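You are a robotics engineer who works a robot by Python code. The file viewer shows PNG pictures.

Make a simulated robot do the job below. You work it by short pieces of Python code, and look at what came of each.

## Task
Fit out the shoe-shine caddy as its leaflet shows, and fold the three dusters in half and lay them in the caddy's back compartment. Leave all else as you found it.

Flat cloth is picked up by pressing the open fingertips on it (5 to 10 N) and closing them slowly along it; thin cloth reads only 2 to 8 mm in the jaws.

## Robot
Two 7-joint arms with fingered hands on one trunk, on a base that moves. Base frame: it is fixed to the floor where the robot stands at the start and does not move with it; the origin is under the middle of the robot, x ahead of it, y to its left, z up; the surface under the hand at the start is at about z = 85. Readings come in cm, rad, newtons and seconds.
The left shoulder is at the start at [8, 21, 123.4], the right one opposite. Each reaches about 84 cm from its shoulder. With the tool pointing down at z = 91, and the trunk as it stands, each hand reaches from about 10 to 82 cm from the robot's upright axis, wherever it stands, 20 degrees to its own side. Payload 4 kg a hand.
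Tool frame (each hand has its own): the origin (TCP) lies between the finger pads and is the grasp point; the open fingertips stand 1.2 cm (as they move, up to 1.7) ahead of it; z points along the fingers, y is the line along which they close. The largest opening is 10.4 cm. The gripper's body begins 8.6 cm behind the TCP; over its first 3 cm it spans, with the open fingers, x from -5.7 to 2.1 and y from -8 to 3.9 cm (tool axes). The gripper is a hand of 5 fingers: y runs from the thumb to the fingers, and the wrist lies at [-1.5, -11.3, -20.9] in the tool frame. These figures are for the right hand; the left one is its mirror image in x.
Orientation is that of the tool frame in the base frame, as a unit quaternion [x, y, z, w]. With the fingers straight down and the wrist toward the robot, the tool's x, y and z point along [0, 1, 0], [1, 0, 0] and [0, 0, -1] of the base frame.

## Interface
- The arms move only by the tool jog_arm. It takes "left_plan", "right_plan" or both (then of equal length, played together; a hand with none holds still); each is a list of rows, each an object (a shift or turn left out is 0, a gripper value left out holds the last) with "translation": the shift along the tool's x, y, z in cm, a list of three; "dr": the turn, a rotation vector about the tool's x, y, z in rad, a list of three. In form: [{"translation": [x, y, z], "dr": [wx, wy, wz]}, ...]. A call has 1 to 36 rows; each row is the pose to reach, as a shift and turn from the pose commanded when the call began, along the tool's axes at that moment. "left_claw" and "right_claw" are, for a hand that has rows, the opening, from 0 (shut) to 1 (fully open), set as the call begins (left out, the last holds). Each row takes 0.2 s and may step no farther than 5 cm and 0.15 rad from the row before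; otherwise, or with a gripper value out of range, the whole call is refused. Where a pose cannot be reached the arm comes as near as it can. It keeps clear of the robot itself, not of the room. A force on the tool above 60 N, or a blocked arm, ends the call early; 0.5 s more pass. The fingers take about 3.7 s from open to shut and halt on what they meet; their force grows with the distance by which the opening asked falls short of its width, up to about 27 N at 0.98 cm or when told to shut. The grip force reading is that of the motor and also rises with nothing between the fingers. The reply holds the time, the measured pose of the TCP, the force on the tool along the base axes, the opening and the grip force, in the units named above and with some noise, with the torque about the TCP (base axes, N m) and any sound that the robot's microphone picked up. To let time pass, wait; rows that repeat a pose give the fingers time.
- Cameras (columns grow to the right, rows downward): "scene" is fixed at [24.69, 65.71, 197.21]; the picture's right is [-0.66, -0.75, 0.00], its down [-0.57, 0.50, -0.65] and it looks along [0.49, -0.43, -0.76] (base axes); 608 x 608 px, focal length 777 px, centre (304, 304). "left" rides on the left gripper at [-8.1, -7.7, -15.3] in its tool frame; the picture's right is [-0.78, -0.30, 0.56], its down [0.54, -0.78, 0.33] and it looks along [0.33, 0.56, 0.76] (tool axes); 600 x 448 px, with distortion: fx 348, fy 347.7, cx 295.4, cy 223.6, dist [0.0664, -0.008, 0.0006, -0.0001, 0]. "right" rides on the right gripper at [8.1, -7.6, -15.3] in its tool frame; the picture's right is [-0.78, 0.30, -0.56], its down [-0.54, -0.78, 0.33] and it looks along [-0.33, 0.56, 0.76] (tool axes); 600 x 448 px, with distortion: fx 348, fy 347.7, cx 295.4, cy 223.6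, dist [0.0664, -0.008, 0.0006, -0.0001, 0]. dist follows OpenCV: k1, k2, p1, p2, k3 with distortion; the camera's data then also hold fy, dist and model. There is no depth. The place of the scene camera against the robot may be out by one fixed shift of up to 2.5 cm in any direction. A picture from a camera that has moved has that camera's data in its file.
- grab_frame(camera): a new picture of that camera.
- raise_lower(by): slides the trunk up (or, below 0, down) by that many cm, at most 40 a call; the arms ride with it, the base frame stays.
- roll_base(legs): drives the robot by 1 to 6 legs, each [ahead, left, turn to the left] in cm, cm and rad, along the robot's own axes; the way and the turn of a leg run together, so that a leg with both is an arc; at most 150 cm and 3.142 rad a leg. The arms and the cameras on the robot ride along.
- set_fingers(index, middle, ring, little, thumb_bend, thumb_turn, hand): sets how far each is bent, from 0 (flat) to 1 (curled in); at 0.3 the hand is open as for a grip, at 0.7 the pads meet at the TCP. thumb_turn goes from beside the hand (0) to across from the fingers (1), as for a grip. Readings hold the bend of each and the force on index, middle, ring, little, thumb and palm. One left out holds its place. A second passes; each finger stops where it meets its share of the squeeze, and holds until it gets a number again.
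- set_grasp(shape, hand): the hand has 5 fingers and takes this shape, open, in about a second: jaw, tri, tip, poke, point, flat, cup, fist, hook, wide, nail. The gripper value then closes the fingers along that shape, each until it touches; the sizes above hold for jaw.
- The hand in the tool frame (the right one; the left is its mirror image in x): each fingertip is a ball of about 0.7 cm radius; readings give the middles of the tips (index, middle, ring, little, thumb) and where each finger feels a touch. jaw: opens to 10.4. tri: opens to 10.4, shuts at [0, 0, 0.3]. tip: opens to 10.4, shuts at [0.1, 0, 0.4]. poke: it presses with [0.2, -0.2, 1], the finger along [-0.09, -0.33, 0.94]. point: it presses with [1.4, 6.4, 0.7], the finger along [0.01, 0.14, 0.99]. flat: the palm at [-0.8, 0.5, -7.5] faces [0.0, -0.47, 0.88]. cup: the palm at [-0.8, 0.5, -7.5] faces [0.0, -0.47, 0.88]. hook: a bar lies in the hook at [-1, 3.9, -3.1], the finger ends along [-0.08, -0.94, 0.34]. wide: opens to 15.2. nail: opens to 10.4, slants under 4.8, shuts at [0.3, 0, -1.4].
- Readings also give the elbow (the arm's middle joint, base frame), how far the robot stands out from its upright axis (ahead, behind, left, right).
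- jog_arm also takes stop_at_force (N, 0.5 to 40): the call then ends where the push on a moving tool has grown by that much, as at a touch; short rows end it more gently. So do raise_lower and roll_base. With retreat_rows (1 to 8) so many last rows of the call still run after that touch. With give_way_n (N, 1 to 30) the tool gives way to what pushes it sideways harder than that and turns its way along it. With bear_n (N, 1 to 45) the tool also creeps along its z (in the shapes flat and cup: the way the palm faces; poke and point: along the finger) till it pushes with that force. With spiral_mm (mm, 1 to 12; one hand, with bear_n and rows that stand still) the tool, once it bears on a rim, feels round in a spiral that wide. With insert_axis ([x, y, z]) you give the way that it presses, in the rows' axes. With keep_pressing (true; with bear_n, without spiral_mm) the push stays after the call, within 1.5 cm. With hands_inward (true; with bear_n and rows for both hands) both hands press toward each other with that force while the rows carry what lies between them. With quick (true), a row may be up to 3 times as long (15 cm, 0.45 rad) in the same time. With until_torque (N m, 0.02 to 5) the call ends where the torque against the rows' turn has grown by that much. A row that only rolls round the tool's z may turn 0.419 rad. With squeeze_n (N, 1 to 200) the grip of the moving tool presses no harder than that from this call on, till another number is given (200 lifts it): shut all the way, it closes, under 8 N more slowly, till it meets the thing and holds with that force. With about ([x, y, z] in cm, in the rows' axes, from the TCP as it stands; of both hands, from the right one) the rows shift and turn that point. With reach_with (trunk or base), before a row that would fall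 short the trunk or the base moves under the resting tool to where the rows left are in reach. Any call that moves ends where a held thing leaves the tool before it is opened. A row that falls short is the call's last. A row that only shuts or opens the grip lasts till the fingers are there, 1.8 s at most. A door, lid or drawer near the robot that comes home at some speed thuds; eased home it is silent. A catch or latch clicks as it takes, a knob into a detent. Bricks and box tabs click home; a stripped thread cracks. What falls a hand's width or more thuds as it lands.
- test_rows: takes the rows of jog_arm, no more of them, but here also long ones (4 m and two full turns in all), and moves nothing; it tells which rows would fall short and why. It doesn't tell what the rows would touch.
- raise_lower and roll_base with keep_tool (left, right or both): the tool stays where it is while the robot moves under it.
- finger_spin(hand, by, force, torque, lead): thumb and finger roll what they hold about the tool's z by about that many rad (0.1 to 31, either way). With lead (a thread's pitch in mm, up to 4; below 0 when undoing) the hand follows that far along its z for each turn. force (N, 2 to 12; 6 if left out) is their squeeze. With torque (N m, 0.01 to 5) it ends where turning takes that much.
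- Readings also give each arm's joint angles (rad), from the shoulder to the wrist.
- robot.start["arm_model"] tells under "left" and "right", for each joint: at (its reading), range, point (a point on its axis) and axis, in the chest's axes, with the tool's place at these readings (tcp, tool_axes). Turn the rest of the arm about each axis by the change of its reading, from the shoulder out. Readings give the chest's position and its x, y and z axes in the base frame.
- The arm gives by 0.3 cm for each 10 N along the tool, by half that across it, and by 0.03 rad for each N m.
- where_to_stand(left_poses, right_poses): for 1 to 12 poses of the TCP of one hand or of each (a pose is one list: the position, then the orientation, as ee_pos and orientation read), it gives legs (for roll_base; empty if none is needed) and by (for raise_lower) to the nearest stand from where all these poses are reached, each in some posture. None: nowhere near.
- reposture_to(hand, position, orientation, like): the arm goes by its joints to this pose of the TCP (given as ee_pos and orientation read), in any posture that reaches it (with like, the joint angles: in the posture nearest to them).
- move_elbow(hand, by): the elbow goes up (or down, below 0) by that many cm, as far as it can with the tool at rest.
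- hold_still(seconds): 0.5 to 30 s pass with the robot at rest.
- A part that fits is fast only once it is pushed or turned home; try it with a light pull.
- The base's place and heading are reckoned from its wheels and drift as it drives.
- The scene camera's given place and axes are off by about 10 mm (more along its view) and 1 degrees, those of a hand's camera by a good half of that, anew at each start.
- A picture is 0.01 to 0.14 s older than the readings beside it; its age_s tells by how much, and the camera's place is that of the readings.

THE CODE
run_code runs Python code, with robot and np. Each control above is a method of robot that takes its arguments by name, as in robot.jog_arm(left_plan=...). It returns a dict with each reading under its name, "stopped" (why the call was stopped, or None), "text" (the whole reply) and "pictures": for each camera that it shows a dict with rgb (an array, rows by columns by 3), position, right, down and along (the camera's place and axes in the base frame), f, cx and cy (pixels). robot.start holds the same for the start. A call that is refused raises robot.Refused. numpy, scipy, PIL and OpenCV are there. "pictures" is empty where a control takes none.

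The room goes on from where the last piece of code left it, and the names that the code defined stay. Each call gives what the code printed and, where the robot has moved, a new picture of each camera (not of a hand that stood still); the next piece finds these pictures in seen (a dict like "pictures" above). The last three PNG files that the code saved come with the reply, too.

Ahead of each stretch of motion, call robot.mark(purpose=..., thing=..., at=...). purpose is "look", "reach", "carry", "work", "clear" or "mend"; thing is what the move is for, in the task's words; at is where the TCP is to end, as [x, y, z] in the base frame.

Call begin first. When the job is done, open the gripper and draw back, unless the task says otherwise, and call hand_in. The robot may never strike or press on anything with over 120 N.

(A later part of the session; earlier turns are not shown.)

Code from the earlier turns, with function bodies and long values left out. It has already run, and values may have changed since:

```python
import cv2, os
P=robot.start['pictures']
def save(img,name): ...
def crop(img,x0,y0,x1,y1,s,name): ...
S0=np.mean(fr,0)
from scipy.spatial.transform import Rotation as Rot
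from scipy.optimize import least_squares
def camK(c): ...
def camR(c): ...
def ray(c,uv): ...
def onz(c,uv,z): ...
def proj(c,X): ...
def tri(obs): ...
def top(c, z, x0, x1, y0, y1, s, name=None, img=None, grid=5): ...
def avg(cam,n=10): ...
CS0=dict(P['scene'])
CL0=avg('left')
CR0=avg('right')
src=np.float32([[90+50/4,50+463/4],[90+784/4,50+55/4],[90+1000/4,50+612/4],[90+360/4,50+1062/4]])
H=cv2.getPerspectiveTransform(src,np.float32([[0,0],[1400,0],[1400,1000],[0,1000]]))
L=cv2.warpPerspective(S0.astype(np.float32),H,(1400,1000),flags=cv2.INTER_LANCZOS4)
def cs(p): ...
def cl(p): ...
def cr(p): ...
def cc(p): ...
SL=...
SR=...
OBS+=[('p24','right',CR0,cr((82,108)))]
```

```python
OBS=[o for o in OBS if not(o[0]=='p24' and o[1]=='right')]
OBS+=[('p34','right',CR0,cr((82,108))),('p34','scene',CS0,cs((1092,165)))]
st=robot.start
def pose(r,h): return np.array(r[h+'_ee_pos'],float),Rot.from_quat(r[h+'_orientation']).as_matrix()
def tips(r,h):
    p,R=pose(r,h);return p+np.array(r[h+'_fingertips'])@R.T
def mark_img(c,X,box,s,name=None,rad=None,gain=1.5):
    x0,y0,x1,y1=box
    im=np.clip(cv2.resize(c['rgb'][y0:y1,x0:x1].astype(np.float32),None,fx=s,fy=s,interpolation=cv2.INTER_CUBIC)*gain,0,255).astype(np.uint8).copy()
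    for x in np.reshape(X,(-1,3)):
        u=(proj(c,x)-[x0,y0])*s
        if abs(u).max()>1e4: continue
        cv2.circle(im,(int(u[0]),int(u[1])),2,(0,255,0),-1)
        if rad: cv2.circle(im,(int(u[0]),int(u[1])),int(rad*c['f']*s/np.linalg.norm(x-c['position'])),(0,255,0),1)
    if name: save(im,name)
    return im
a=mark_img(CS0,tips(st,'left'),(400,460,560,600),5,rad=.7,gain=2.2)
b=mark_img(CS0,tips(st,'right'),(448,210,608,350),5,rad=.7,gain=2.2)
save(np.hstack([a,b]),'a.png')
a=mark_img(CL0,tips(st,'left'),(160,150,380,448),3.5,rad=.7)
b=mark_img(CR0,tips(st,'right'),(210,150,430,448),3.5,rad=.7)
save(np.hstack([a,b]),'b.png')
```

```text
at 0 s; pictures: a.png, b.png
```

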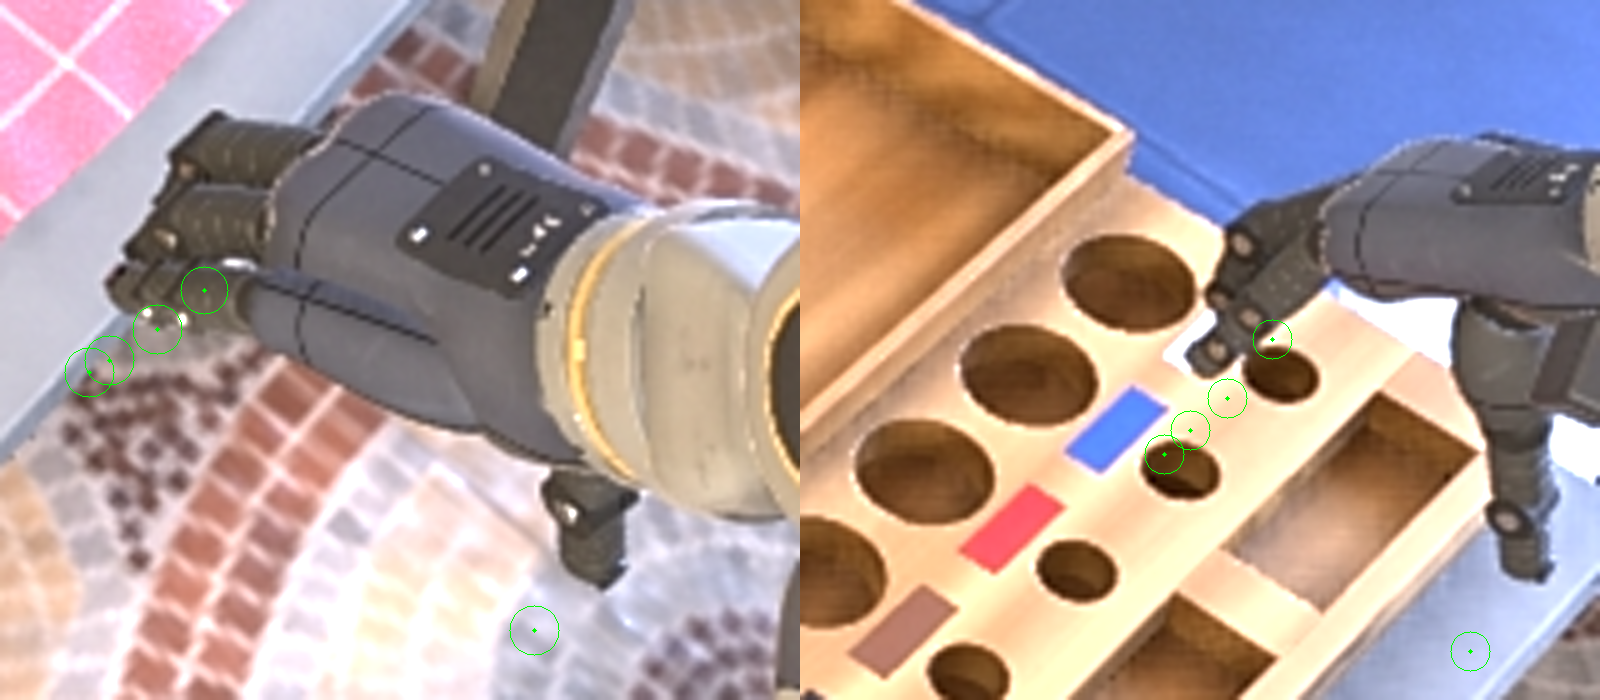

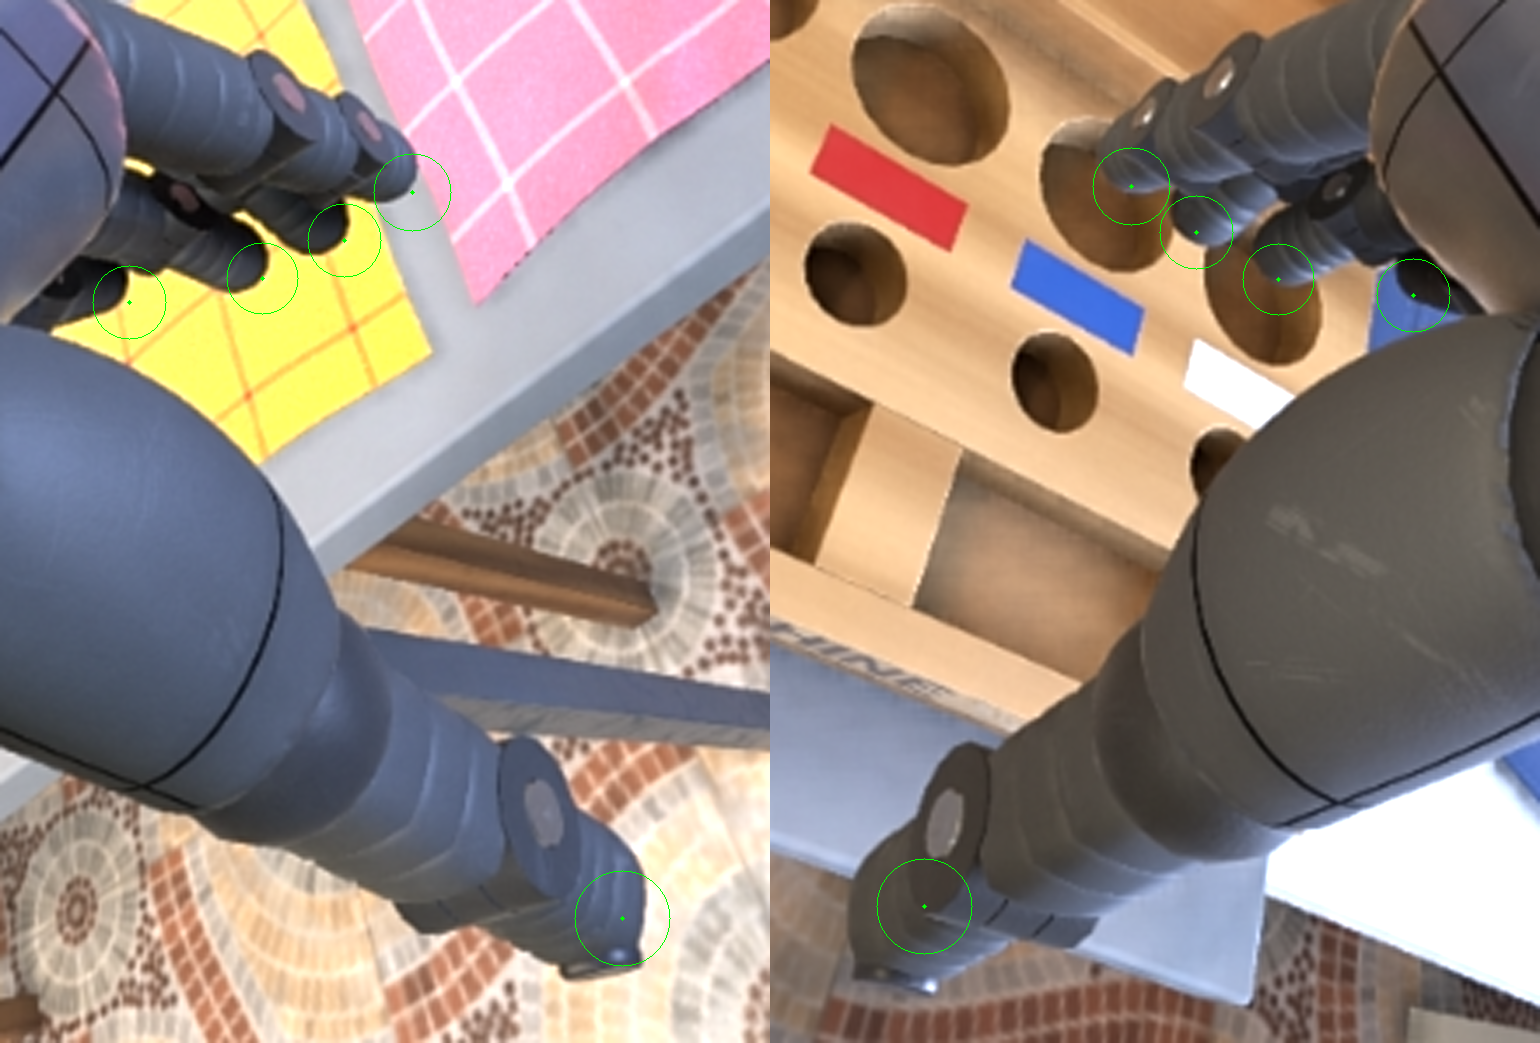

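```python
CL0['R']=pose(st,'left')[1];CR0['R']=pose(st,'right')[1]
FIX=[]  # known point, cam name, cam, uv, sigma
tl,tr_=tips(st,'left'),tips(st,'right')
for i,u in [(0,(380,165)),(1,(312,218)),(2,(232,257)),(4,(600,925))]: FIX.append((tl[i],'left',CL0,(u[0]/3.5+160,u[1]/3.5+150),3 if i<4 else 6))
for i,u in [(0,(1138,157)),(1,(1207,210)),(2,(1292,252)),(4,(895,935))]: FIX.append((tr_[i],'right',CR0,((u[0]-770)/3.5+210,u[1]/3.5+150),3 if i<4 else 6))
FIX+=[(tl[4],'scene',CS0,(400+595/5,460+560/5),1.5),(tl[2],'scene',CS0,(400+135/5,460+287/5),1.5),(tr_[0],'scene',CS0,(448+410/5,210+355/5),1.5),(tr_[4],'scene',CS0,(448+727/5,210+555/5),1.5)]
CAL={'scene':np.zeros(6),'left':np.zeros(6),'right':np.zeros(6)}
def cor(c,name,v=None):
    v=CAL[name] if v is None else v
    R=camR(c);U,_,Vt=np.linalg.svd(R);R=U@Vt
    o=dict(c);o['position']=np.array(c['position'])+v[:3]@R
    R2=Rot.from_rotvec(v[3:]).as_matrix().T@R
    o['right'],o['down'],o['along']=R2;return o
PLANES={'tab':(['pNL','pNR','pFL','yFR','yNR','gNR','gFR','gFL'],.2,.25),'tab2':(['cFLb','lf'],0,.3),
 'cad':([k for k in SR if k[0] in 'knrw' or k in('b0','b1','b2','b3','sFL','sFR','sNR','tFL','tNL')]+['cFLt'],0,.05),'rim':(['bFL','bBR'],0,.1)}
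def BA():
    names=sorted({o[0] for o in OBS});ix={n:i for i,n in enumerate(names)}
    X0=np.array([tri([(cor(o[2],o[1]),o[3]) for o in OBS if o[0]==n])[0] for n in names])
    cams=['scene','left','right']
    def f(v):
        cal={n:v[6*i:6*i+6] for i,n in enumerate(cams)};zt,zc,zr=v[18:21];X=v[21:].reshape(-1,3);r=[];cache={}
        def gc(n,c):
            if id(c) not in cache: cache[id(c)]=cor(c,n,cal[n])
            return cache[id(c)]
        for k,n,c,uv in OBS: r+=list((proj(gc(n,c),X[ix[k]])-uv)/(.5 if n=='scene' else .7))
        for x,n,c,uv,s in FIX: r+=list((proj(gc(n,c),x)-uv)/s)
        for n in cams: r+=list(cal[n][:3]/(1.8 if n=='scene' else .4))+list(cal[n][3:]/(.014 if n=='scene' else .008))
        for p,(ks,dz,s) in PLANES.items():
            z={'tab':zt,'tab2':zt,'cad':zc,'rim':zr}[p]
            r+=[(X[ix[k],2]-z-dz)/s for k in ks]
        r.append((zt-85)/.7)
        return np.array(r)
    s=least_squares(f,np.r_[CAL['scene'],CAL['left'],CAL['right'],85,88,90,X0.ravel()],loss='soft_l1')
    for i,n in enumerate(cams): CAL[n]=s.x[6*i:6*i+6];print(n,CAL[n][:3],np.degrees(CAL[n][3:]))
    print('z',s.x[18:21],'rms',np.sqrt(np.mean(s.fun**2)))
    return dict(zip(names,s.x[21:].reshape(-1,3))),s
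PT,sol=BA()
for k,v in PT.items(): print(k,v)
```

```text
scene [0.26 1.29 2.55] [-0.72 -0.46  0.27]
left [0.42 0.43 0.09] [0.25 0.31 0.18]
right [0.06 0.25 1.02] [-0.47 -0.4  -0.12]
z [85.21 87.8  89.82] rms 0.4774246970895115
b0 [ 70.51 -20.51  87.8 ]
b1 [ 70.85 -24.88  87.8 ]
b2 [ 69.33 -25.02  87.79]
b3 [ 69.01 -20.58  87.79]
bBR [ 95.16 -31.92  89.84]
bFL [75.42  1.47 89.8 ]
cFLb [56.77  0.18 85.43]
cFLt [56.94  0.07 87.8 ]
dK [84.85 27.56 90.6 ]
dW [117.66 -27.19  90.46]
gFL [104.58  57.54  85.35]
gFR [106.08  32.88  85.45]
gNR [81.18 31.64 85.4 ]
k0 [68.99 -1.49 87.81]
k1 [69.36 -5.78 87.79]
k2 [67.87 -5.91 87.78]
k3 [67.46 -1.61 87.8 ]
lf [110.43 -18.21  85.3 ]
n0 [69.5  -7.81 87.81]
n1 [ 69.86 -12.11  87.8 ]
n2 [ 68.35 -12.25  87.79]
n3 [67.97 -7.91 87.79]
p00 [57.21 24.89 85.29]
p01 [57.81 19.89 85.3 ]
p02 [57.88 15.04 85.46]
p03 [58.28 10.16 85.48]
p04 [58.2   5.22 85.31]
p14 [62.89  5.32 85.45]
p22 [68.01 15.13 85.45]
p24 [67.64  5.07 85.76]
p34 [72.92  5.03 85.2 ]
p40 [76.89 25.72 85.42]
p41 [77.61 20.82 85.27]
p42 [78.5  15.99 85.23]
p43 [77.93 11.05 85.51]
pFL [78.98 28.62 85.48]
pNL [54.02 27.35 85.35]
pNR [55.52  2.66 85.31]
r0 [ 69.99 -14.17  87.8 ]
r1 [ 70.34 -18.51  87.8 ]
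r2 [ 68.81 -18.64  87.79]
r3 [ 68.47 -14.26  87.79]
sFL [62.57 -2.34 87.81]
sFR [ 63.78 -18.45  87.8 ]
sNR [ 59.69 -18.77  87.79]
tFL [ 63.96 -21.14  87.8 ]
tNL [ 59.87 -21.43  87.8 ]
tinB [97.88 27.62 89.99]
tinR [113.95  43.39  89.83]
w0 [ 71.06 -26.91  87.8 ]
y04 [56.07 32.   85.29]
y44 [75.8  32.8  85.31]
yFR [78.36 30.67 85.43]
yNR [53.41 29.47 85.38]
at 0 s; pictures: none, as the robot has not moved
```

```python
CS=cor(CS0,'scene');CR=cor(CR0,'right');CL=cor(CL0,'left')
a=top(CS,87.8,54,80,-35,3,36,img=S0*1.4,grid=2);b=top(CR,87.8,54,80,-35,3,36,img=CR0['rgb']*1.1,grid=2)
save(a,'a.png');save(b,'b.png')
top(CS,85.2,40,135,-45,70,12,'top.png',img=S0*1.3);
```

```text
at 0 s; pictures: a.png, b.png, top.png
```

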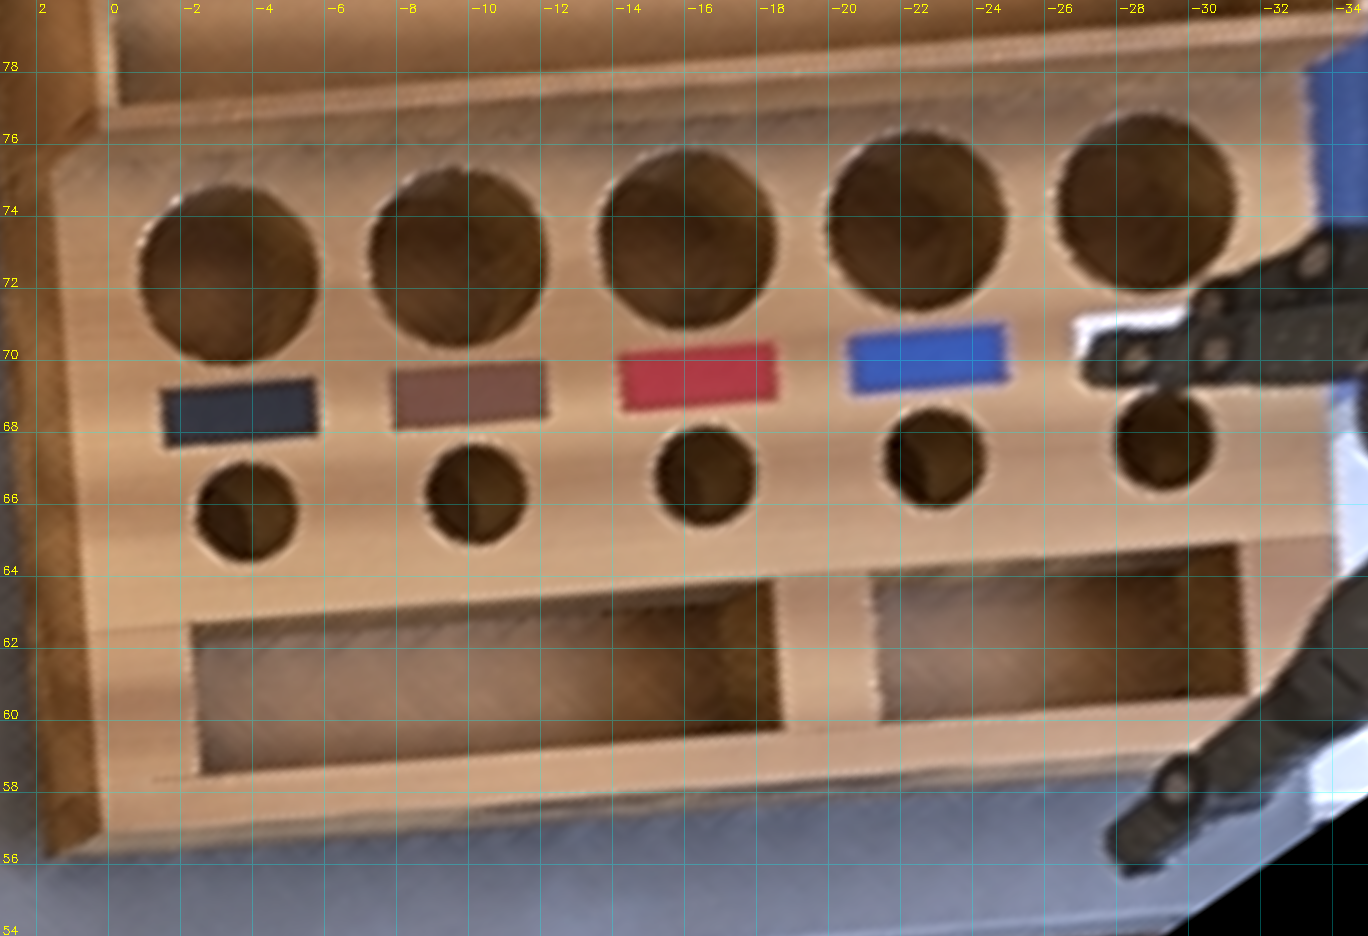

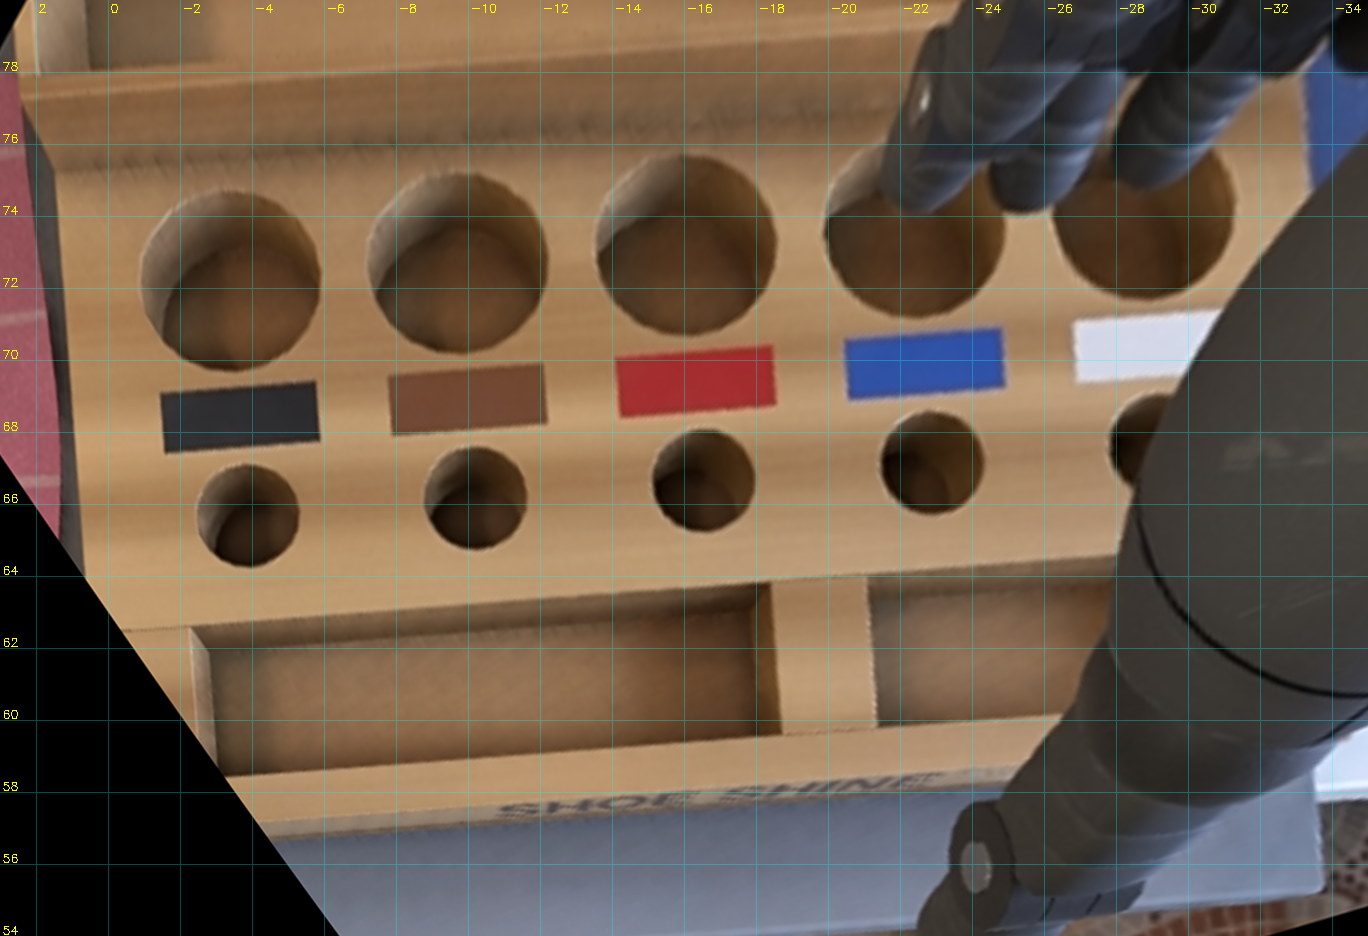

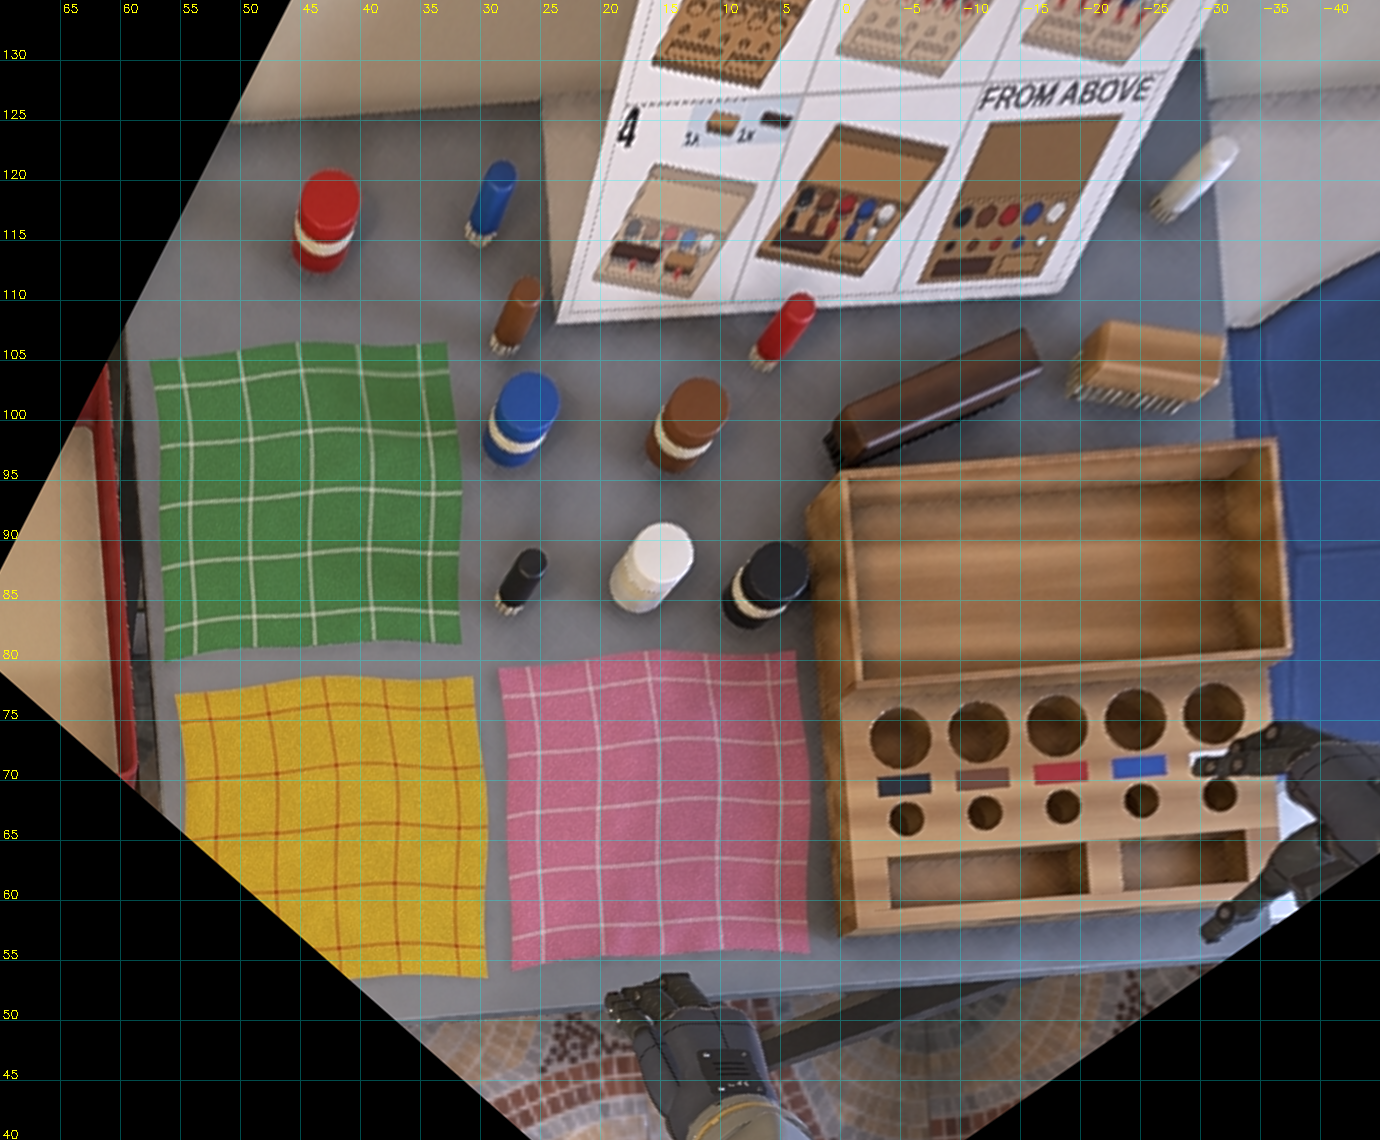

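```python
R0=np.array([[0,1,0],[1,0,0],[0,0,-1.]]).T
def ori(yaw=0,tilt=0,roll=0):
    # yaw deg about z (left +), tilt deg: fingers swung forward (away from wrist side)
    return (Rot.from_euler('z',yaw,degrees=True)*Rot.from_euler('y',-tilt,degrees=True)*Rot.from_euler('x',roll,degrees=True)).as_matrix()@R0
def P7(p,R): return [float(a) for a in p]+[float(a) for a in Rot.from_matrix(R).as_quat()]
print(ori(0,30))
for nm,p,h,t in [('redtin',(114,43.4,88.7),'left',0),('redtin',(114,43.4,88.7),'left',20),('dW',(117.7,-27.2,89.3),'right',0),('dB',(115.6,30,89.3),'left',0),('far',(125,30,89.3),'left',0),('far',(135,30,89.3),'left',0),('far',(125,0,89.3),'left',0)]:
    r=robot.where_to_stand(**{h+'_poses':[P7(p,ori(0,t))]});print(nm,t,r)
```

```text
[[ 0.    0.87  0.5 ]
 [ 1.    0.    0.  ]
 [ 0.    0.5  -0.87]]
redtin 0 {'stopped': None, 'text': 'legs: [[52.5, 7.5, 0.0]]\nby: 0.0', 'legs': [[52.5, 7.5, 0.0]], 'by': 0.0, 'pictures': {}}
redtin 20 {'stopped': None, 'text': 'legs: [[45.0, 15.0, 0.0]]\nby: 0.0', 'legs': [[45.0, 15.0, 0.0]], 'by': 0.0, 'pictures': {}}
dW 0 {'stopped': None, 'text': 'legs: [[52.5, 0.0, 0.0]]\nby: 0.0', 'legs': [[52.5, 0.0, 0.0]], 'by': 0.0, 'pictures': {}}
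dB 0 {'stopped': None, 'text': 'legs: [[52.5, 0.0, 0.0]]\nby: 0.0', 'legs': [[52.5, 0.0, 0.0]], 'by': 0.0, 'pictures': {}}
far 0 {'stopped': None, 'text': 'legs: [[52.5, 15.0, 0.0], [0.0, 0.0, -0.262]]\nby: -10.0', 'legs': [[52.5, 15.0, 0.0], [0.0, 0.0, -0.262]], 'by': -10.0, 'pictures': {}}
far 0 {'stopped': None, 'text': 'legs: None\nby: None', 'legs': None, 'by': None, 'pictures': {}}
far 0 {'stopped': None, 'text': 'legs: [[45.0, 0.0, 0.0], [0.0, 0.0, -1.047]]\nby: 0.0', 'legs': [[45.0, 0.0, 0.0], [0.0, 0.0, -1.047]], 'by': 0.0, 'pictures': {}}
at 0 s; pictures: scene
```

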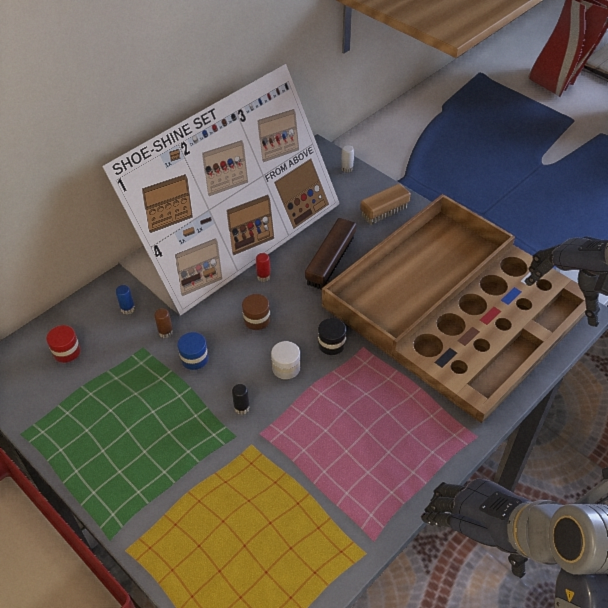

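```python
for p,y,h in [((-135,0,89),180,'left'),((-160,0,89),180,'left'),((0,-150,89),-90,'right'),((20,150,89),90,'left'),((130,0,89),0,'left'),((128,-20,89),0,'right'),((122,-20,89),0,'right'),((135,0,110),0,'left')]:
    r=robot.where_to_stand(**{h+'_poses':[P7(p,ori(y,0))]});print(p,r['text'])
def rows_to(p0,Rr,ps):
    return [{'translation':[float(a) for a in Rr.T@(np.array(p)-p0)],'dr':[float(a) for a in Rot.from_matrix(Rr.T@R).as_rotvec()]} for p,R in ps]
pl,Rl=pose(st,'left')
r=robot.test_rows(left_plan=rows_to(pl,Rl,[((x,5,86),ori()) for x in (40,35,30,25,20,16,12,8,4,0)]));print(r)
```

```text
(-135, 0, 89) legs: [[-67.5, -7.5, 0.0], [0.0, 0.0, 1.047]]
by: 0.0
(-160, 0, 89) legs: [[-75.0, -7.5, 0.0], [0.0, 0.0, 1.571]]
by: -10.0
(0, -150, 89) legs: [[0.0, -75.0, 0.0]]
by: 0.0
(20, 150, 89) legs: [[0.0, 75.0, 0.0]]
by: 0.0
(130, 0, 89) legs: [[45.0, 0.0, 0.0], [0.0, 0.0, -1.047]]
by: -10.0
(128, -20, 89) legs: [[52.5, 0.0, 0.0], [0.0, 0.0, 0.524]]
by: -10.0
(122, -20, 89) legs: [[52.5, 0.0, 0.0], [0.0, 0.0, 0.262]]
by: 0.0
(135, 0, 110) legs: [[45.0, 0.0, 0.0], [0.0, 0.0, -1.047]]
by: 10.0
{'stopped': None, 'text': "left hand would fall short: row 8, 9, 10 (row 8: the arm would meet the robot's body; short by 0.5 cm and 0.0 rad; no clear posture reaches the last pose from here; it does with the base -10.0 cm ahead and 0.0 to the left; with reach_with the robot looks for a place from which the rows are in reach)\nleft fingertips at the last pose, as now bent (base frame): [[5.7, 4.4, 85.7], [5.8, 6.1, 85.6], [5.9, 7.8, 86.0], [5.6, 9.3, 87.9], [-6.0, 5.0, 85.8]]", 'left hand would fall short': "row 8, 9, 10 (row 8: the arm would meet the robot's body; short by 0.5 cm and 0.0 rad; no clear posture reaches the last pose from here; it does with the base -10.0 cm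 ahead and 0.0 to the left; with reach_with the robot looks for a place from which the rows are in reach)", 'left fingertips at the last pose, as now bent (base frame)': [[5.7, 4.4, 85.7], [5.8, 6.1, 85.6], [5.9, 7.8, 86.0], [5.6, 9.3, 87.9], [-6.0, 5.0, 85.8]], 'pictures': {}}
at 0 s; pictures: scene
```

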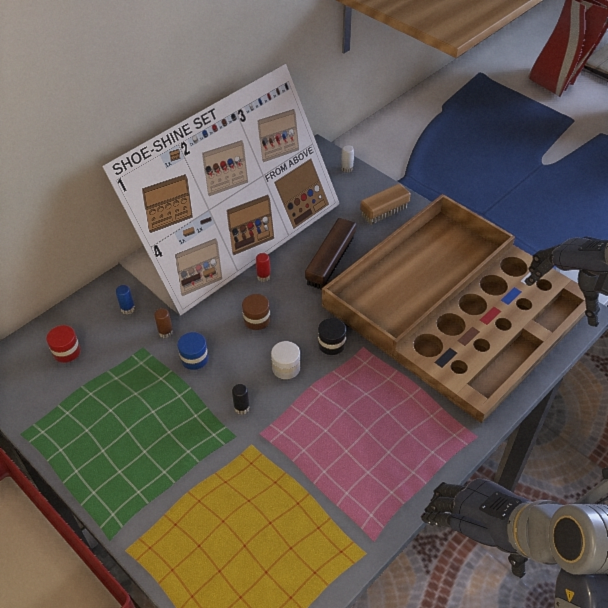

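```python
ZT=85.2
def circ(c3,r,n=48):
    a=np.linspace(0,2*np.pi,n);return np.array(c3,float)+np.c_[r*np.cos(a),r*np.sin(a),0*a]
def over(c,curves,box,s,gain=1.4,col=(0,255,0)):
    x0,y0,x1,y1=[int(round(b)) for b in box]
    M=np.float32([[s,0,(0.5-x0)*s-0.5],[0,s,(0.5-y0)*s-0.5]])
    im=np.clip(cv2.warpAffine(c['rgb'].astype(np.float32),M,(int((x1-x0)*s),int((y1-y0)*s)),flags=cv2.INTER_CUBIC)*gain,0,255).astype(np.uint8).copy()
    for X in curves:
        u=(proj(c,np.reshape(X,(-1,3)))-[x0,y0])*s
        if abs(u).max()>2e4: continue
        if len(u)==1: cv2.circle(im,(int(u[0,0]),int(u[0,1])),2,col,-1)
        else: cv2.polylines(im,[np.int32(u*16)],False,col,1,cv2.LINE_AA,4)
    return im
def around(c,X,w): u=np.round(proj(c,X));return (u[0]-w,u[1]-w,u[0]+w,u[1]+w)
TH,TR_,DH,DR=4.6,2.25,5.3,1.1
def ci(p): return (p[0]/3,p[1]/3+230)
tinpx={'red':(184,317),'blue':(577,340),'brown':(767,223),'white':(857,366),'black':(996,295)}
dpx={'blue':ci((370,181)),'brown':ci((486,251)),'red':ci((788,84)),'black':ci((719,478)),'white':cc((204,66))}
TIN={k:onz(CS,ci(v),ZT+TH)[:2] for k,v in tinpx.items()}
DAU={k:onz(CS,v,ZT+DH)[:2] for k,v in dpx.items()}
def cyl(xy,r,z0,z1): return [circ([*xy,z0],r),circ([*xy,z1],r)]
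a=np.hstack([over(CS,cyl(v,TR_,ZT,ZT+TH),around(CS,[*v,ZT+2.3],25),6,1.8) for k,v in TIN.items()])
b=np.hstack([over(CS,cyl(v,DR,ZT,ZT+DH),around(CS,[*v,ZT+2.6],25),6,1.8) for k,v in DAU.items()])
save(np.vstack([a,b]),'a.png');print(TIN,DAU)
# leaflet top corners: they lie square to the bottom edge
bl=onz(CS,(90+360/4,50+1062/4),ZT);br=onz(CS,(90+1000/4,50+612/4),ZT);e=(br-bl)/np.linalg.norm(br-bl)
for b0,u in((bl,(90+50/4,50+463/4)),(br,(90+784/4,50+55/4))):
    d=ray(CS,u)[0];t=((b0-CS['position'])@e)/(d@e);print(b0,CS['position']+t*d)
```

```text
{'red': array([114.35,  43.27]), 'blue': array([98.11, 27.46]), 'brown': array([97.7 , 14.01]), 'white': array([86.22, 16.82]), 'black': array([84.78,  7.6 ])} {'blue': array([115.45,  29.93]), 'brown': array([106.38,  27.84]), 'red': array([105.06,   6.35]), 'black': array([85.03, 27.48]), 'white': array([117.58, -27.14])}
[107.99  23.74  85.2 ] [122.78  24.66 111.47]
[110.63 -18.49  85.2 ] [125.67 -17.55 111.09]
at 0 s; pictures: a.png
```

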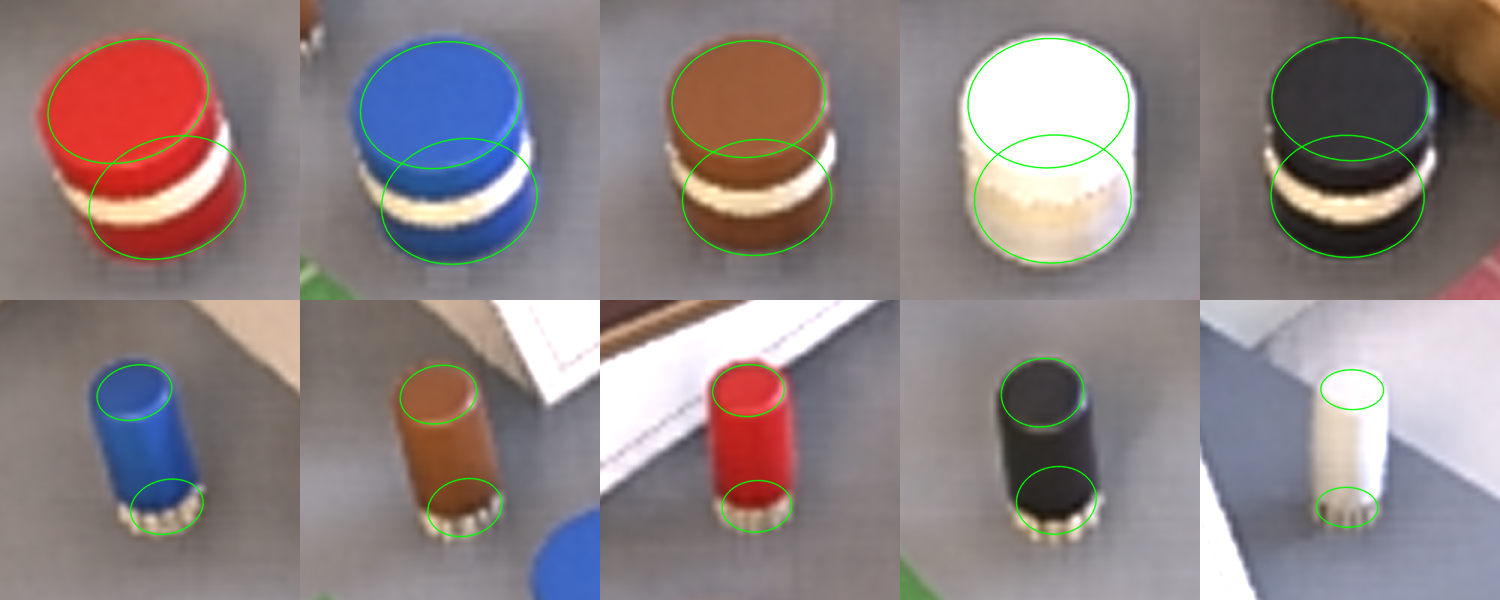

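```python
TR_,DR=2.35,1.22
AM=robot.start['arm_model']
def fk(h,q):
    m=AM[h];R=np.eye(3);t=np.zeros(3);pts=[]
    for i in range(7):
        p=np.array(m['point'][i]);pts.append(R@p+t)
        a=np.array(m['axis'][i]);Ri=Rot.from_rotvec(a/np.linalg.norm(a)*(q[i]-m['at'][i])).as_matrix()
        t=R@(p-Ri@p)+t;R=R@Ri
    return R@np.array(m['tcp'])+t,R@np.array(m['tool_axes']).T,pts
def ik(h,p,R,base,q0=None,el=None):
    # base: x,y,heading,chest z
    Rb=Rot.from_euler('z',base[2]).as_matrix();o=np.array([base[0]+.3,base[1],base[3]])
    pc=Rb.T@(np.array(p)-o);Rc=Rb.T@R;rg=np.array(AM[h]['range']);q0=np.array(AM[h]['at'] if q0 is None else q0)
    def f(q):
        a,B,pts=fk(h,q)
        return np.r_[a-pc,20*Rot.from_matrix(B@Rc.T).as_rotvec(),.03*(q-q0),.6*np.maximum(0,np.abs(q-rg.mean(1))-(rg[:,1]-rg[:,0])/2+.3)]
    s=least_squares(f,np.clip(q0,rg[:,0]+.01,rg[:,1]-.01),bounds=(rg[:,0],rg[:,1]))
    a,B,pts=fk(h,s.x)
    return s.x,np.linalg.norm(s.fun[:6]),np.min(np.minimum(s.x-rg[:,0],rg[:,1]-s.x)),Rb@pts[3]+o
cd=np.array([2.0,-25.4]);cd/=np.linalg.norm(cd);CYAW=np.degrees(np.arctan2(cd[0],-cd[1]));print(CYAW)
COL=['black','brown','red','blue','white']
HT={k:np.array([72.28,-3.4])+i*np.array([.505,-6.36]) for i,k in enumerate(COL)}
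HD={k:np.array([65.72,-3.87])+i*np.array([.505,-6.36]) for i,k in enumerate(COL)}
B=(43,3,0,128)
for h,nm,xy,y in [('left','tin '+k,TIN[k],-15 if k!='red' else 5) for k in COL]+[('left','ht '+k,HT[k],-55) for k in COL]+[('left','dau '+k,DAU[k],0) for k in COL[:4]]+[('left','hd '+k,HD[k],-55) for k in COL[:4]]+[('right','dw',DAU['white'],-5),('right','hdw',HD['white'],-40),('right','hdw',HD['white'],50),('right','tk',TIN['black'],30),('right','htk',HT['black'],60)]:
    q,e,m,el=ik(h,[*xy,89],ori(y),B);print(h,nm,q,'err %.2f margin %.2f'%(e,m),el)
```

```text
4.502189492040975
left tin black [ 0.86  0.57 -1.75  1.89  0.12 -1.28  0.8 ] err 0.00 margin 0.67 [ 60.29  37.72 102.99]
left tin brown [ 0.71  0.77 -1.41  1.52  0.46 -1.07  0.52] err 0.00 margin 0.94 [ 65.41  38.87 106.29]
left tin red [ 0.51  1.15 -0.97  0.34  1.01 -0.73 -0.21] err 0.00 margin 0.30 [ 73.72  38.58 114.9 ]
left tin blue [ 1.04  0.77 -1.38  1.48  0.71 -1.    0.08] err 0.00 margin 0.82 [ 59.78  42.84 106.38]
left tin white [ 1.25  0.68 -1.87  1.94  0.32 -1.12  0.57] err 0.00 margin 0.62 [ 55.35  42.85 105.09]
left ht black [ 0.66  0.57 -1.91  1.98  0.26 -1.16  0.48] err 0.00 margin 0.59 [ 63.18  35.82 103.26]
left ht brown [ 0.23  0.6  -1.62  1.81  0.26 -1.19  0.6 ] err 0.00 margin 0.76 [ 67.24  29.75 103.42]
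left ht red [-0.11  0.74 -1.48  1.6   0.32 -1.16  0.75] err 0.00 margin 0.85 [ 71.29  23.64 105.86]
left ht blue [-0.38  0.87 -1.38  1.36  0.4  -1.1   0.82] err 0.00 margin 0.91 [ 72.9   17.39 108.52]
left ht white [-0.62  0.99 -1.32  1.06  0.49 -1.    0.82] err 0.00 margin 1.00 [ 72.42  11.16 111.26]
left dau black [ 1.57  0.82 -1.98  1.98  0.35 -1.05  0.68] err 0.00 margin 0.30 [ 49.27  46.44 108.18]
left dau brown [ 0.72  0.91 -1.26  1.16  0.6  -0.95  0.42] err 0.00 margin 1.06 [ 67.25  40.81 109.2 ]
left dau red [ 0.21  0.95 -1.28  1.1   0.39 -1.1   0.96] err 0.00 margin 0.91 [ 74.28  30.79 110.3 ]
left dau blue [ 0.4   1.1  -1.1   0.55  0.86 -0.76  0.14] err 0.00 margin 0.52 [ 74.62  35.88 113.79]
left hd black [ 0.65  0.56 -2.13  2.08  0.06 -1.24  0.72] err 0.00 margin 0.44 [ 63.41  35.44 103.19]
left hd brown [ 0.19  0.49 -1.72  1.9   0.08 -1.29  0.72] err 0.00 margin 0.67 [ 64.78  28.6  101.73]
left hd red [-0.21  0.68 -1.52  1.69  0.19 -1.27  0.9 ] err 0.00 margin 0.73 [ 69.83  21.96 104.69]
left hd blue [-0.48  0.83 -1.41  1.44  0.3  -1.21  0.98] err 0.00 margin 0.80 [ 71.48  15.63 107.66]
right dw [ 0.17  1.11  0.01  0.29  0.07 -0.76 -0.12] err 0.00 margin 0.25 [ 76.67 -22.47 113.  ]
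right hdw [ 0.36 -0.73  0.13  2.33 -0.1  -0.98  0.3 ] err 0.00 margin 0.24 [ 31.06 -10.33 106.89]
right hdw [-0.47 -0.46  1.24  1.98  1.1  -1.71 -1.38] err 0.00 margin 0.30 [ 37.79 -22.68 101.41]
right tk [-0.34  0.18 -0.35  1.73 -0.05 -1.27  0.18] err 0.00 margin 0.74 [ 54.75 -17.48  98.19]
right htk [-0.18 -0.31 -0.05  2.15  0.45 -1.39 -0.81] err 0.00 margin 0.42 [ 40.17 -20.11 100.05]
at 0 s; pictures: none, as the robot has not moved
```

```python
d=ray(CS,(346,52))[0];print('bracket foot',CS['position']+d*(132-CS['position'][0])/d[0])
d=ray(CS,(340,0))[0];w=CS['position']+d*(132-CS['position'][0])/d[0];print(w,'shelf corner',onz(CS,(455,55),w[2]),onz(CS,(455,55),w[2]+5))
from scipy.spatial.transform import Slerp
from scipy.ndimage import gaussian_filter1d
CMD={h:list(pose(st,h)) for h in('left','right')}
LAST={'r':st}
def dense(start,wps,rnd):
    ps=[np.array(start[0],float)]+[np.array(w[0],float) for w in wps];Rs=[start[1]]
    for w in wps: Rs.append(w[1] if w[1] is not None else Rs[-1])
    L=[max(np.linalg.norm(ps[i+1]-ps[i]),30*Rot.from_matrix(Rs[i].T@Rs[i+1]).magnitude(),1e-3) for i in range(len(wps))]
    s=np.r_[0,np.cumsum(L)];n=max(int(s[-1]/.1),20);u=np.linspace(0,s[-1],n)
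    Pp=np.c_[[np.interp(u,s,np.array(ps)[:,k]) for k in range(3)]].T
    V=(Rot.from_matrix(Rs[0]).inv()*Slerp(s,Rot.from_matrix(Rs))(u)).as_rotvec()
    A=np.c_[Pp,V]
    if rnd and len(wps)>1:
        sg=rnd/(u[1]-u[0]);m=min(int(4*sg)+1,n-1)
        E=np.vstack([2*A[0]-A[m:0:-1],A,2*A[-1]-A[-2:-m-2:-1]])
        A2=gaussian_filter1d(E,sg,axis=0,mode='nearest')[m:-m];A2[0]=A[0];A2[-1]=A[-1];A=A2
    return u,A,Rs[0]
def timing(Ltot,v,a,n=None):
    # trapezoid, per-row units
    ta=min(v/a,np.sqrt(Ltot/a));vm=a*ta;T=Ltot/vm+ta
    n=n or max(int(np.ceil(T)),1);t=np.arange(1,n+1)/n*T
    return np.where(t<ta,.5*a*t*t,np.where(t<T-ta,.5*a*ta*ta+vm*(t-ta),Ltot-.5*a*(T-t)**2))/Ltot
def plan(h,wps,v=4.,a=1.2,rnd=1.5,n=None,start=None):
    u,A,Rs=dense(start or CMD[h],wps,rnd);f=timing(u[-1],v,a,n)
    Q=np.c_[[np.interp(f*u[-1],u,A[:,k]) for k in range(6)]].T
    return [(q[:3],Rs@Rot.from_rotvec(q[3:]).as_matrix()) for q in Q]
def brief(r,hs=('left','right')):
    print('t',r.get('time'),'stopped',r['stopped'],'base',r.get('robot x, y, heading'),'chest z',r['chest position'][2], '|', r.get('sound') or '')
    for h in hs:
        p,R=pose(r,h)
        print(' ',h,p,'dcmd',p-CMD[h][0],np.degrees(Rot.from_matrix(R@CMD[h][1].T).as_rotvec()),'F',r[h+'_wrist_force'],'w',r[h+'_width'],'g',r[h+'_grasp_force'],'ff',r[h+'_finger forces'],'elb',r[h+'_elbow'],'q',np.array(r[h+'_joint angles']))
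    ex=[l for l in r['text'].split('\n') if not any(l.startswith(k) for k in('left_','right_','time','trunk travel','robot x','stands out','chest'))]
    if ex: print('  >>',ex)
def sync(r,hs=('left','right')):
    for h in hs: CMD[h]=list(pose(r,h))
def run(paths,hold=0,test=False,quiet=False,**kw):
    paths={h:list(p)+[p[-1]]*hold for h,p in paths.items()}
    args={h+'_plan':rows_to(*CMD[h],p) for h,p in paths.items()}
    if test:
        r=robot.test_rows(**args);print(len(next(iter(paths.values()))),'rows:',r['text'][:600]);return r
    r=robot.jog_arm(**args,**kw);LAST['r']=r
    for h,p in paths.items(): CMD[h]=[np.array(p[-1][0]),p[-1][1]]
    if not quiet or r['stopped']: brief(r,list(paths))
    if r['stopped'] or 'bear_n' in kw or 'give_way_n' in kw: sync(r,list(paths))
    return r
def go(left=None,right=None,v=4.,a=1.2,rnd=1.5,**kw):
    W={h:w for h,w in(('left',left),('right',right)) if w is not None}
    n=max(len(plan(h,w,v,a,rnd)) for h,w in W.items())
    return run({h:plan(h,w,v,a,rnd,n) for h,w in W.items()},**kw)
o=np.array([-44,-3,-5.])
go(left=[(o+[*TIN['black'],97],ori(-20))],right=[(o+[80,-52,108],ori(-10))],test=True)
```

```text
bracket foot [132.   -39.55 101.5 ]
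[132.   -37.33 114.18] shelf corner [103.2  -39.54 114.18] [ 98.33 -33.02 119.18]
15 rows: every row is in reach
left fingertips at the last pose, as now bent (base frame): [[45.9, 2.0, 91.8], [46.6, 3.6, 91.7], [47.3, 5.1, 92.1], [47.5, 6.6, 94.0], [35.1, 6.6, 91.8]]
right fingertips at the last pose, as now bent (base frame): [[41.7, -55.5, 102.7], [41.5, -57.2, 102.6], [41.2, -58.9, 103.0], [40.8, -60.3, 104.9], [30.1, -54.1, 102.8]]
at 0 s; pictures: scene
```

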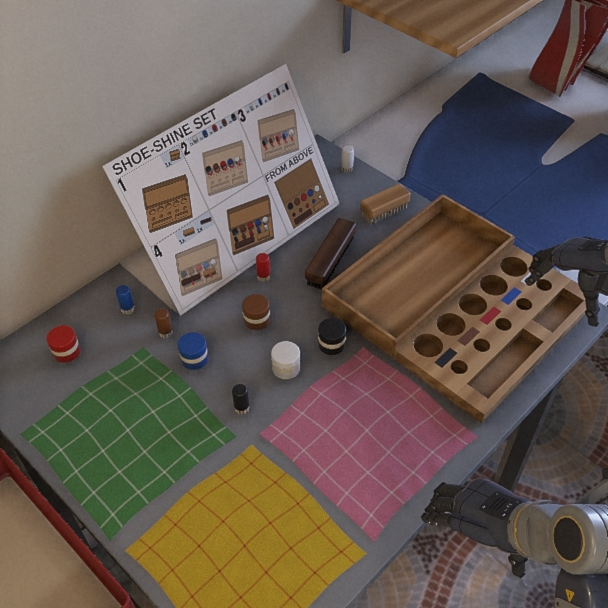

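```python
robot.mark(purpose='reach',thing='black tin',at=[85.6,25.1,105.4])
r=go(right=[((33,-52,102),ori(-10))])
r=robot.raise_lower(by=5);brief(r)
r=robot.roll_base(legs=[[44,3,0]]);sync(r);brief(r);LAST['r']=r
print(r['text'])
```

```text
t 4.0 stopped None base [-0.03, 0.16, 0.001] chest z 123.41 | 
  right [ 32.99 -52.09 102.  ] dcmd [-0.01 -0.09  0.  ] [0.19 0.31 0.02] F [2.5, -0.8, 0.3] w 10.36 g 0.1 ff [0.0, 0.0, 0.0, 0.1, 0.0, 0.0] elb [15.0, -35.8, 98.2] q [ 1.13  0.65  0.03  1.83  0.57 -2.02 -0.62]
  >> ["right joints allow a turn about the tool's z of: [4.189, -2.967]"]
t 5.2 stopped None base [-0.03, 0.16, 0.001] chest z 128.4 | 
  left [ 41.62  22.02 105.42] dcmd [ 0.01 -0.07  4.98] [0. 0. 0.] F [1.0, 0.1, -1.2] w 10.36 g 0.0 ff [0.1, 0.0, 0.0, 0.0, 0.0, 0.0] elb [15.1, 42.4, 108.5] q [ 1.16  0.86 -1.29  2.25  0.63 -1.7   0.65]
  right [ 32.99 -52.03 106.97] dcmd [-0.01 -0.03  4.97] [0.19 0.31 0.02] F [-0.1, -0.4, -1.0] w 10.36 g 0.1 ff [0.1, 0.1, 0.1, 0.0, 0.1, 0.0] elb [14.7, -36.0, 103.2] q [ 1.15  0.64  0.01  1.83  0.58 -2.01 -0.61]
t 8.6 stopped None base [43.8, 2.69, -0.012] chest z 128.4 | 
  left [ 85.34  24.49 105.42] dcmd [0. 0. 0.] [0. 0. 0.] F [-1.2, -0.9, 1.3] w 10.36 g 0.1 ff [0.0, 0.0, 0.0, 0.1, 0.1, 0.0] elb [59.0, 45.1, 108.5] q [ 1.16  0.86 -1.29  2.25  0.63 -1.7   0.65]
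  right [ 75.94 -49.47 106.99] dcmd [0. 0. 0.] [0. 0. 0.] F [-1.1, -0.4, 1.0] w 10.36 g 0.1 ff [0.1, 0.1, 0.0, 0.0, 0.0, 0.0] elb [57.8, -33.2, 103.2] q [ 1.15  0.65  0.01  1.83  0.58 -2.01 -0.61]
time: 8.6
left_ee_pos: [85.34, 24.49, 105.42]
left_orientation: [0.71, 0.704, 0.002, -0.003]
left_wrist_force: [-1.2, -0.9, 1.3]
left_torque: [0.03, -0.1, -0.09]
left_width: 10.36
left_grasp_force: 0.1
left_shape: jaw
left_bend: [0.3, 0.3, 0.3, 0.3, 0.3, 0.97]
left_finger forces: [0.0, 0.0, 0.0, 0.1, 0.1, 0.0]
left_fingertips: [[-0.63, 5.74, 0.28], [1.07, 5.86, 0.4], [2.81, 6.03, 0.08], [4.28, 5.67, -1.89], [0.01, -5.9, 0.23]]
left_joint angles: [1.161, 0.864, -1.286, 2.248, 0.63, -1.698, 0.653]
left_elbow: [59.0, 45.1, 108.5]
right_ee_pos: [75.94, -49.47, 106.99]
right_orientation: [0.769, 0.639, -0.001, -0.003]
right_wrist_force: [-1.1, -0.4, 1.0]
right_torque: [0.15, -0.04, 0.05]
right_width: 10.36
right_grasp_force: 0.1
right_shape: jaw
right_bend: [0.3, 0.3, 0.3, 0.3, 0.3, 0.97]
right_finger forces: [0.1, 0.1, 0.0, 0.0, 0.0, 0.0]
right_fingertips: [[0.62, 5.77, 0.22], [-1.05, 5.95, 0.41], [-2.79, 5.86, 0.02], [-4.29, 5.72, -1.92], [-0.04, -5.86, 0.21]]
right_joint angles: [1.15, 0.646, 0.009, 1.831, 0.581, -2.012, -0.606]
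right_elbow: [57.8, -33.2, 103.2]
trunk travel left (down, up): [-65.9, 18.1]
robot x, y, heading: [43.8, 2.69, -0.012]
stands out: [49.0, 27.0, 50.0, 59.0]
chest position: [43.72, 2.86, 128.4]
chest axes: [[0.9999, -0.01, -0.0025], [0.01, 0.9999, 0.0004], [0.0025, -0.0004, 1.0]]
at 9 s; pictures: scene, right, left
```

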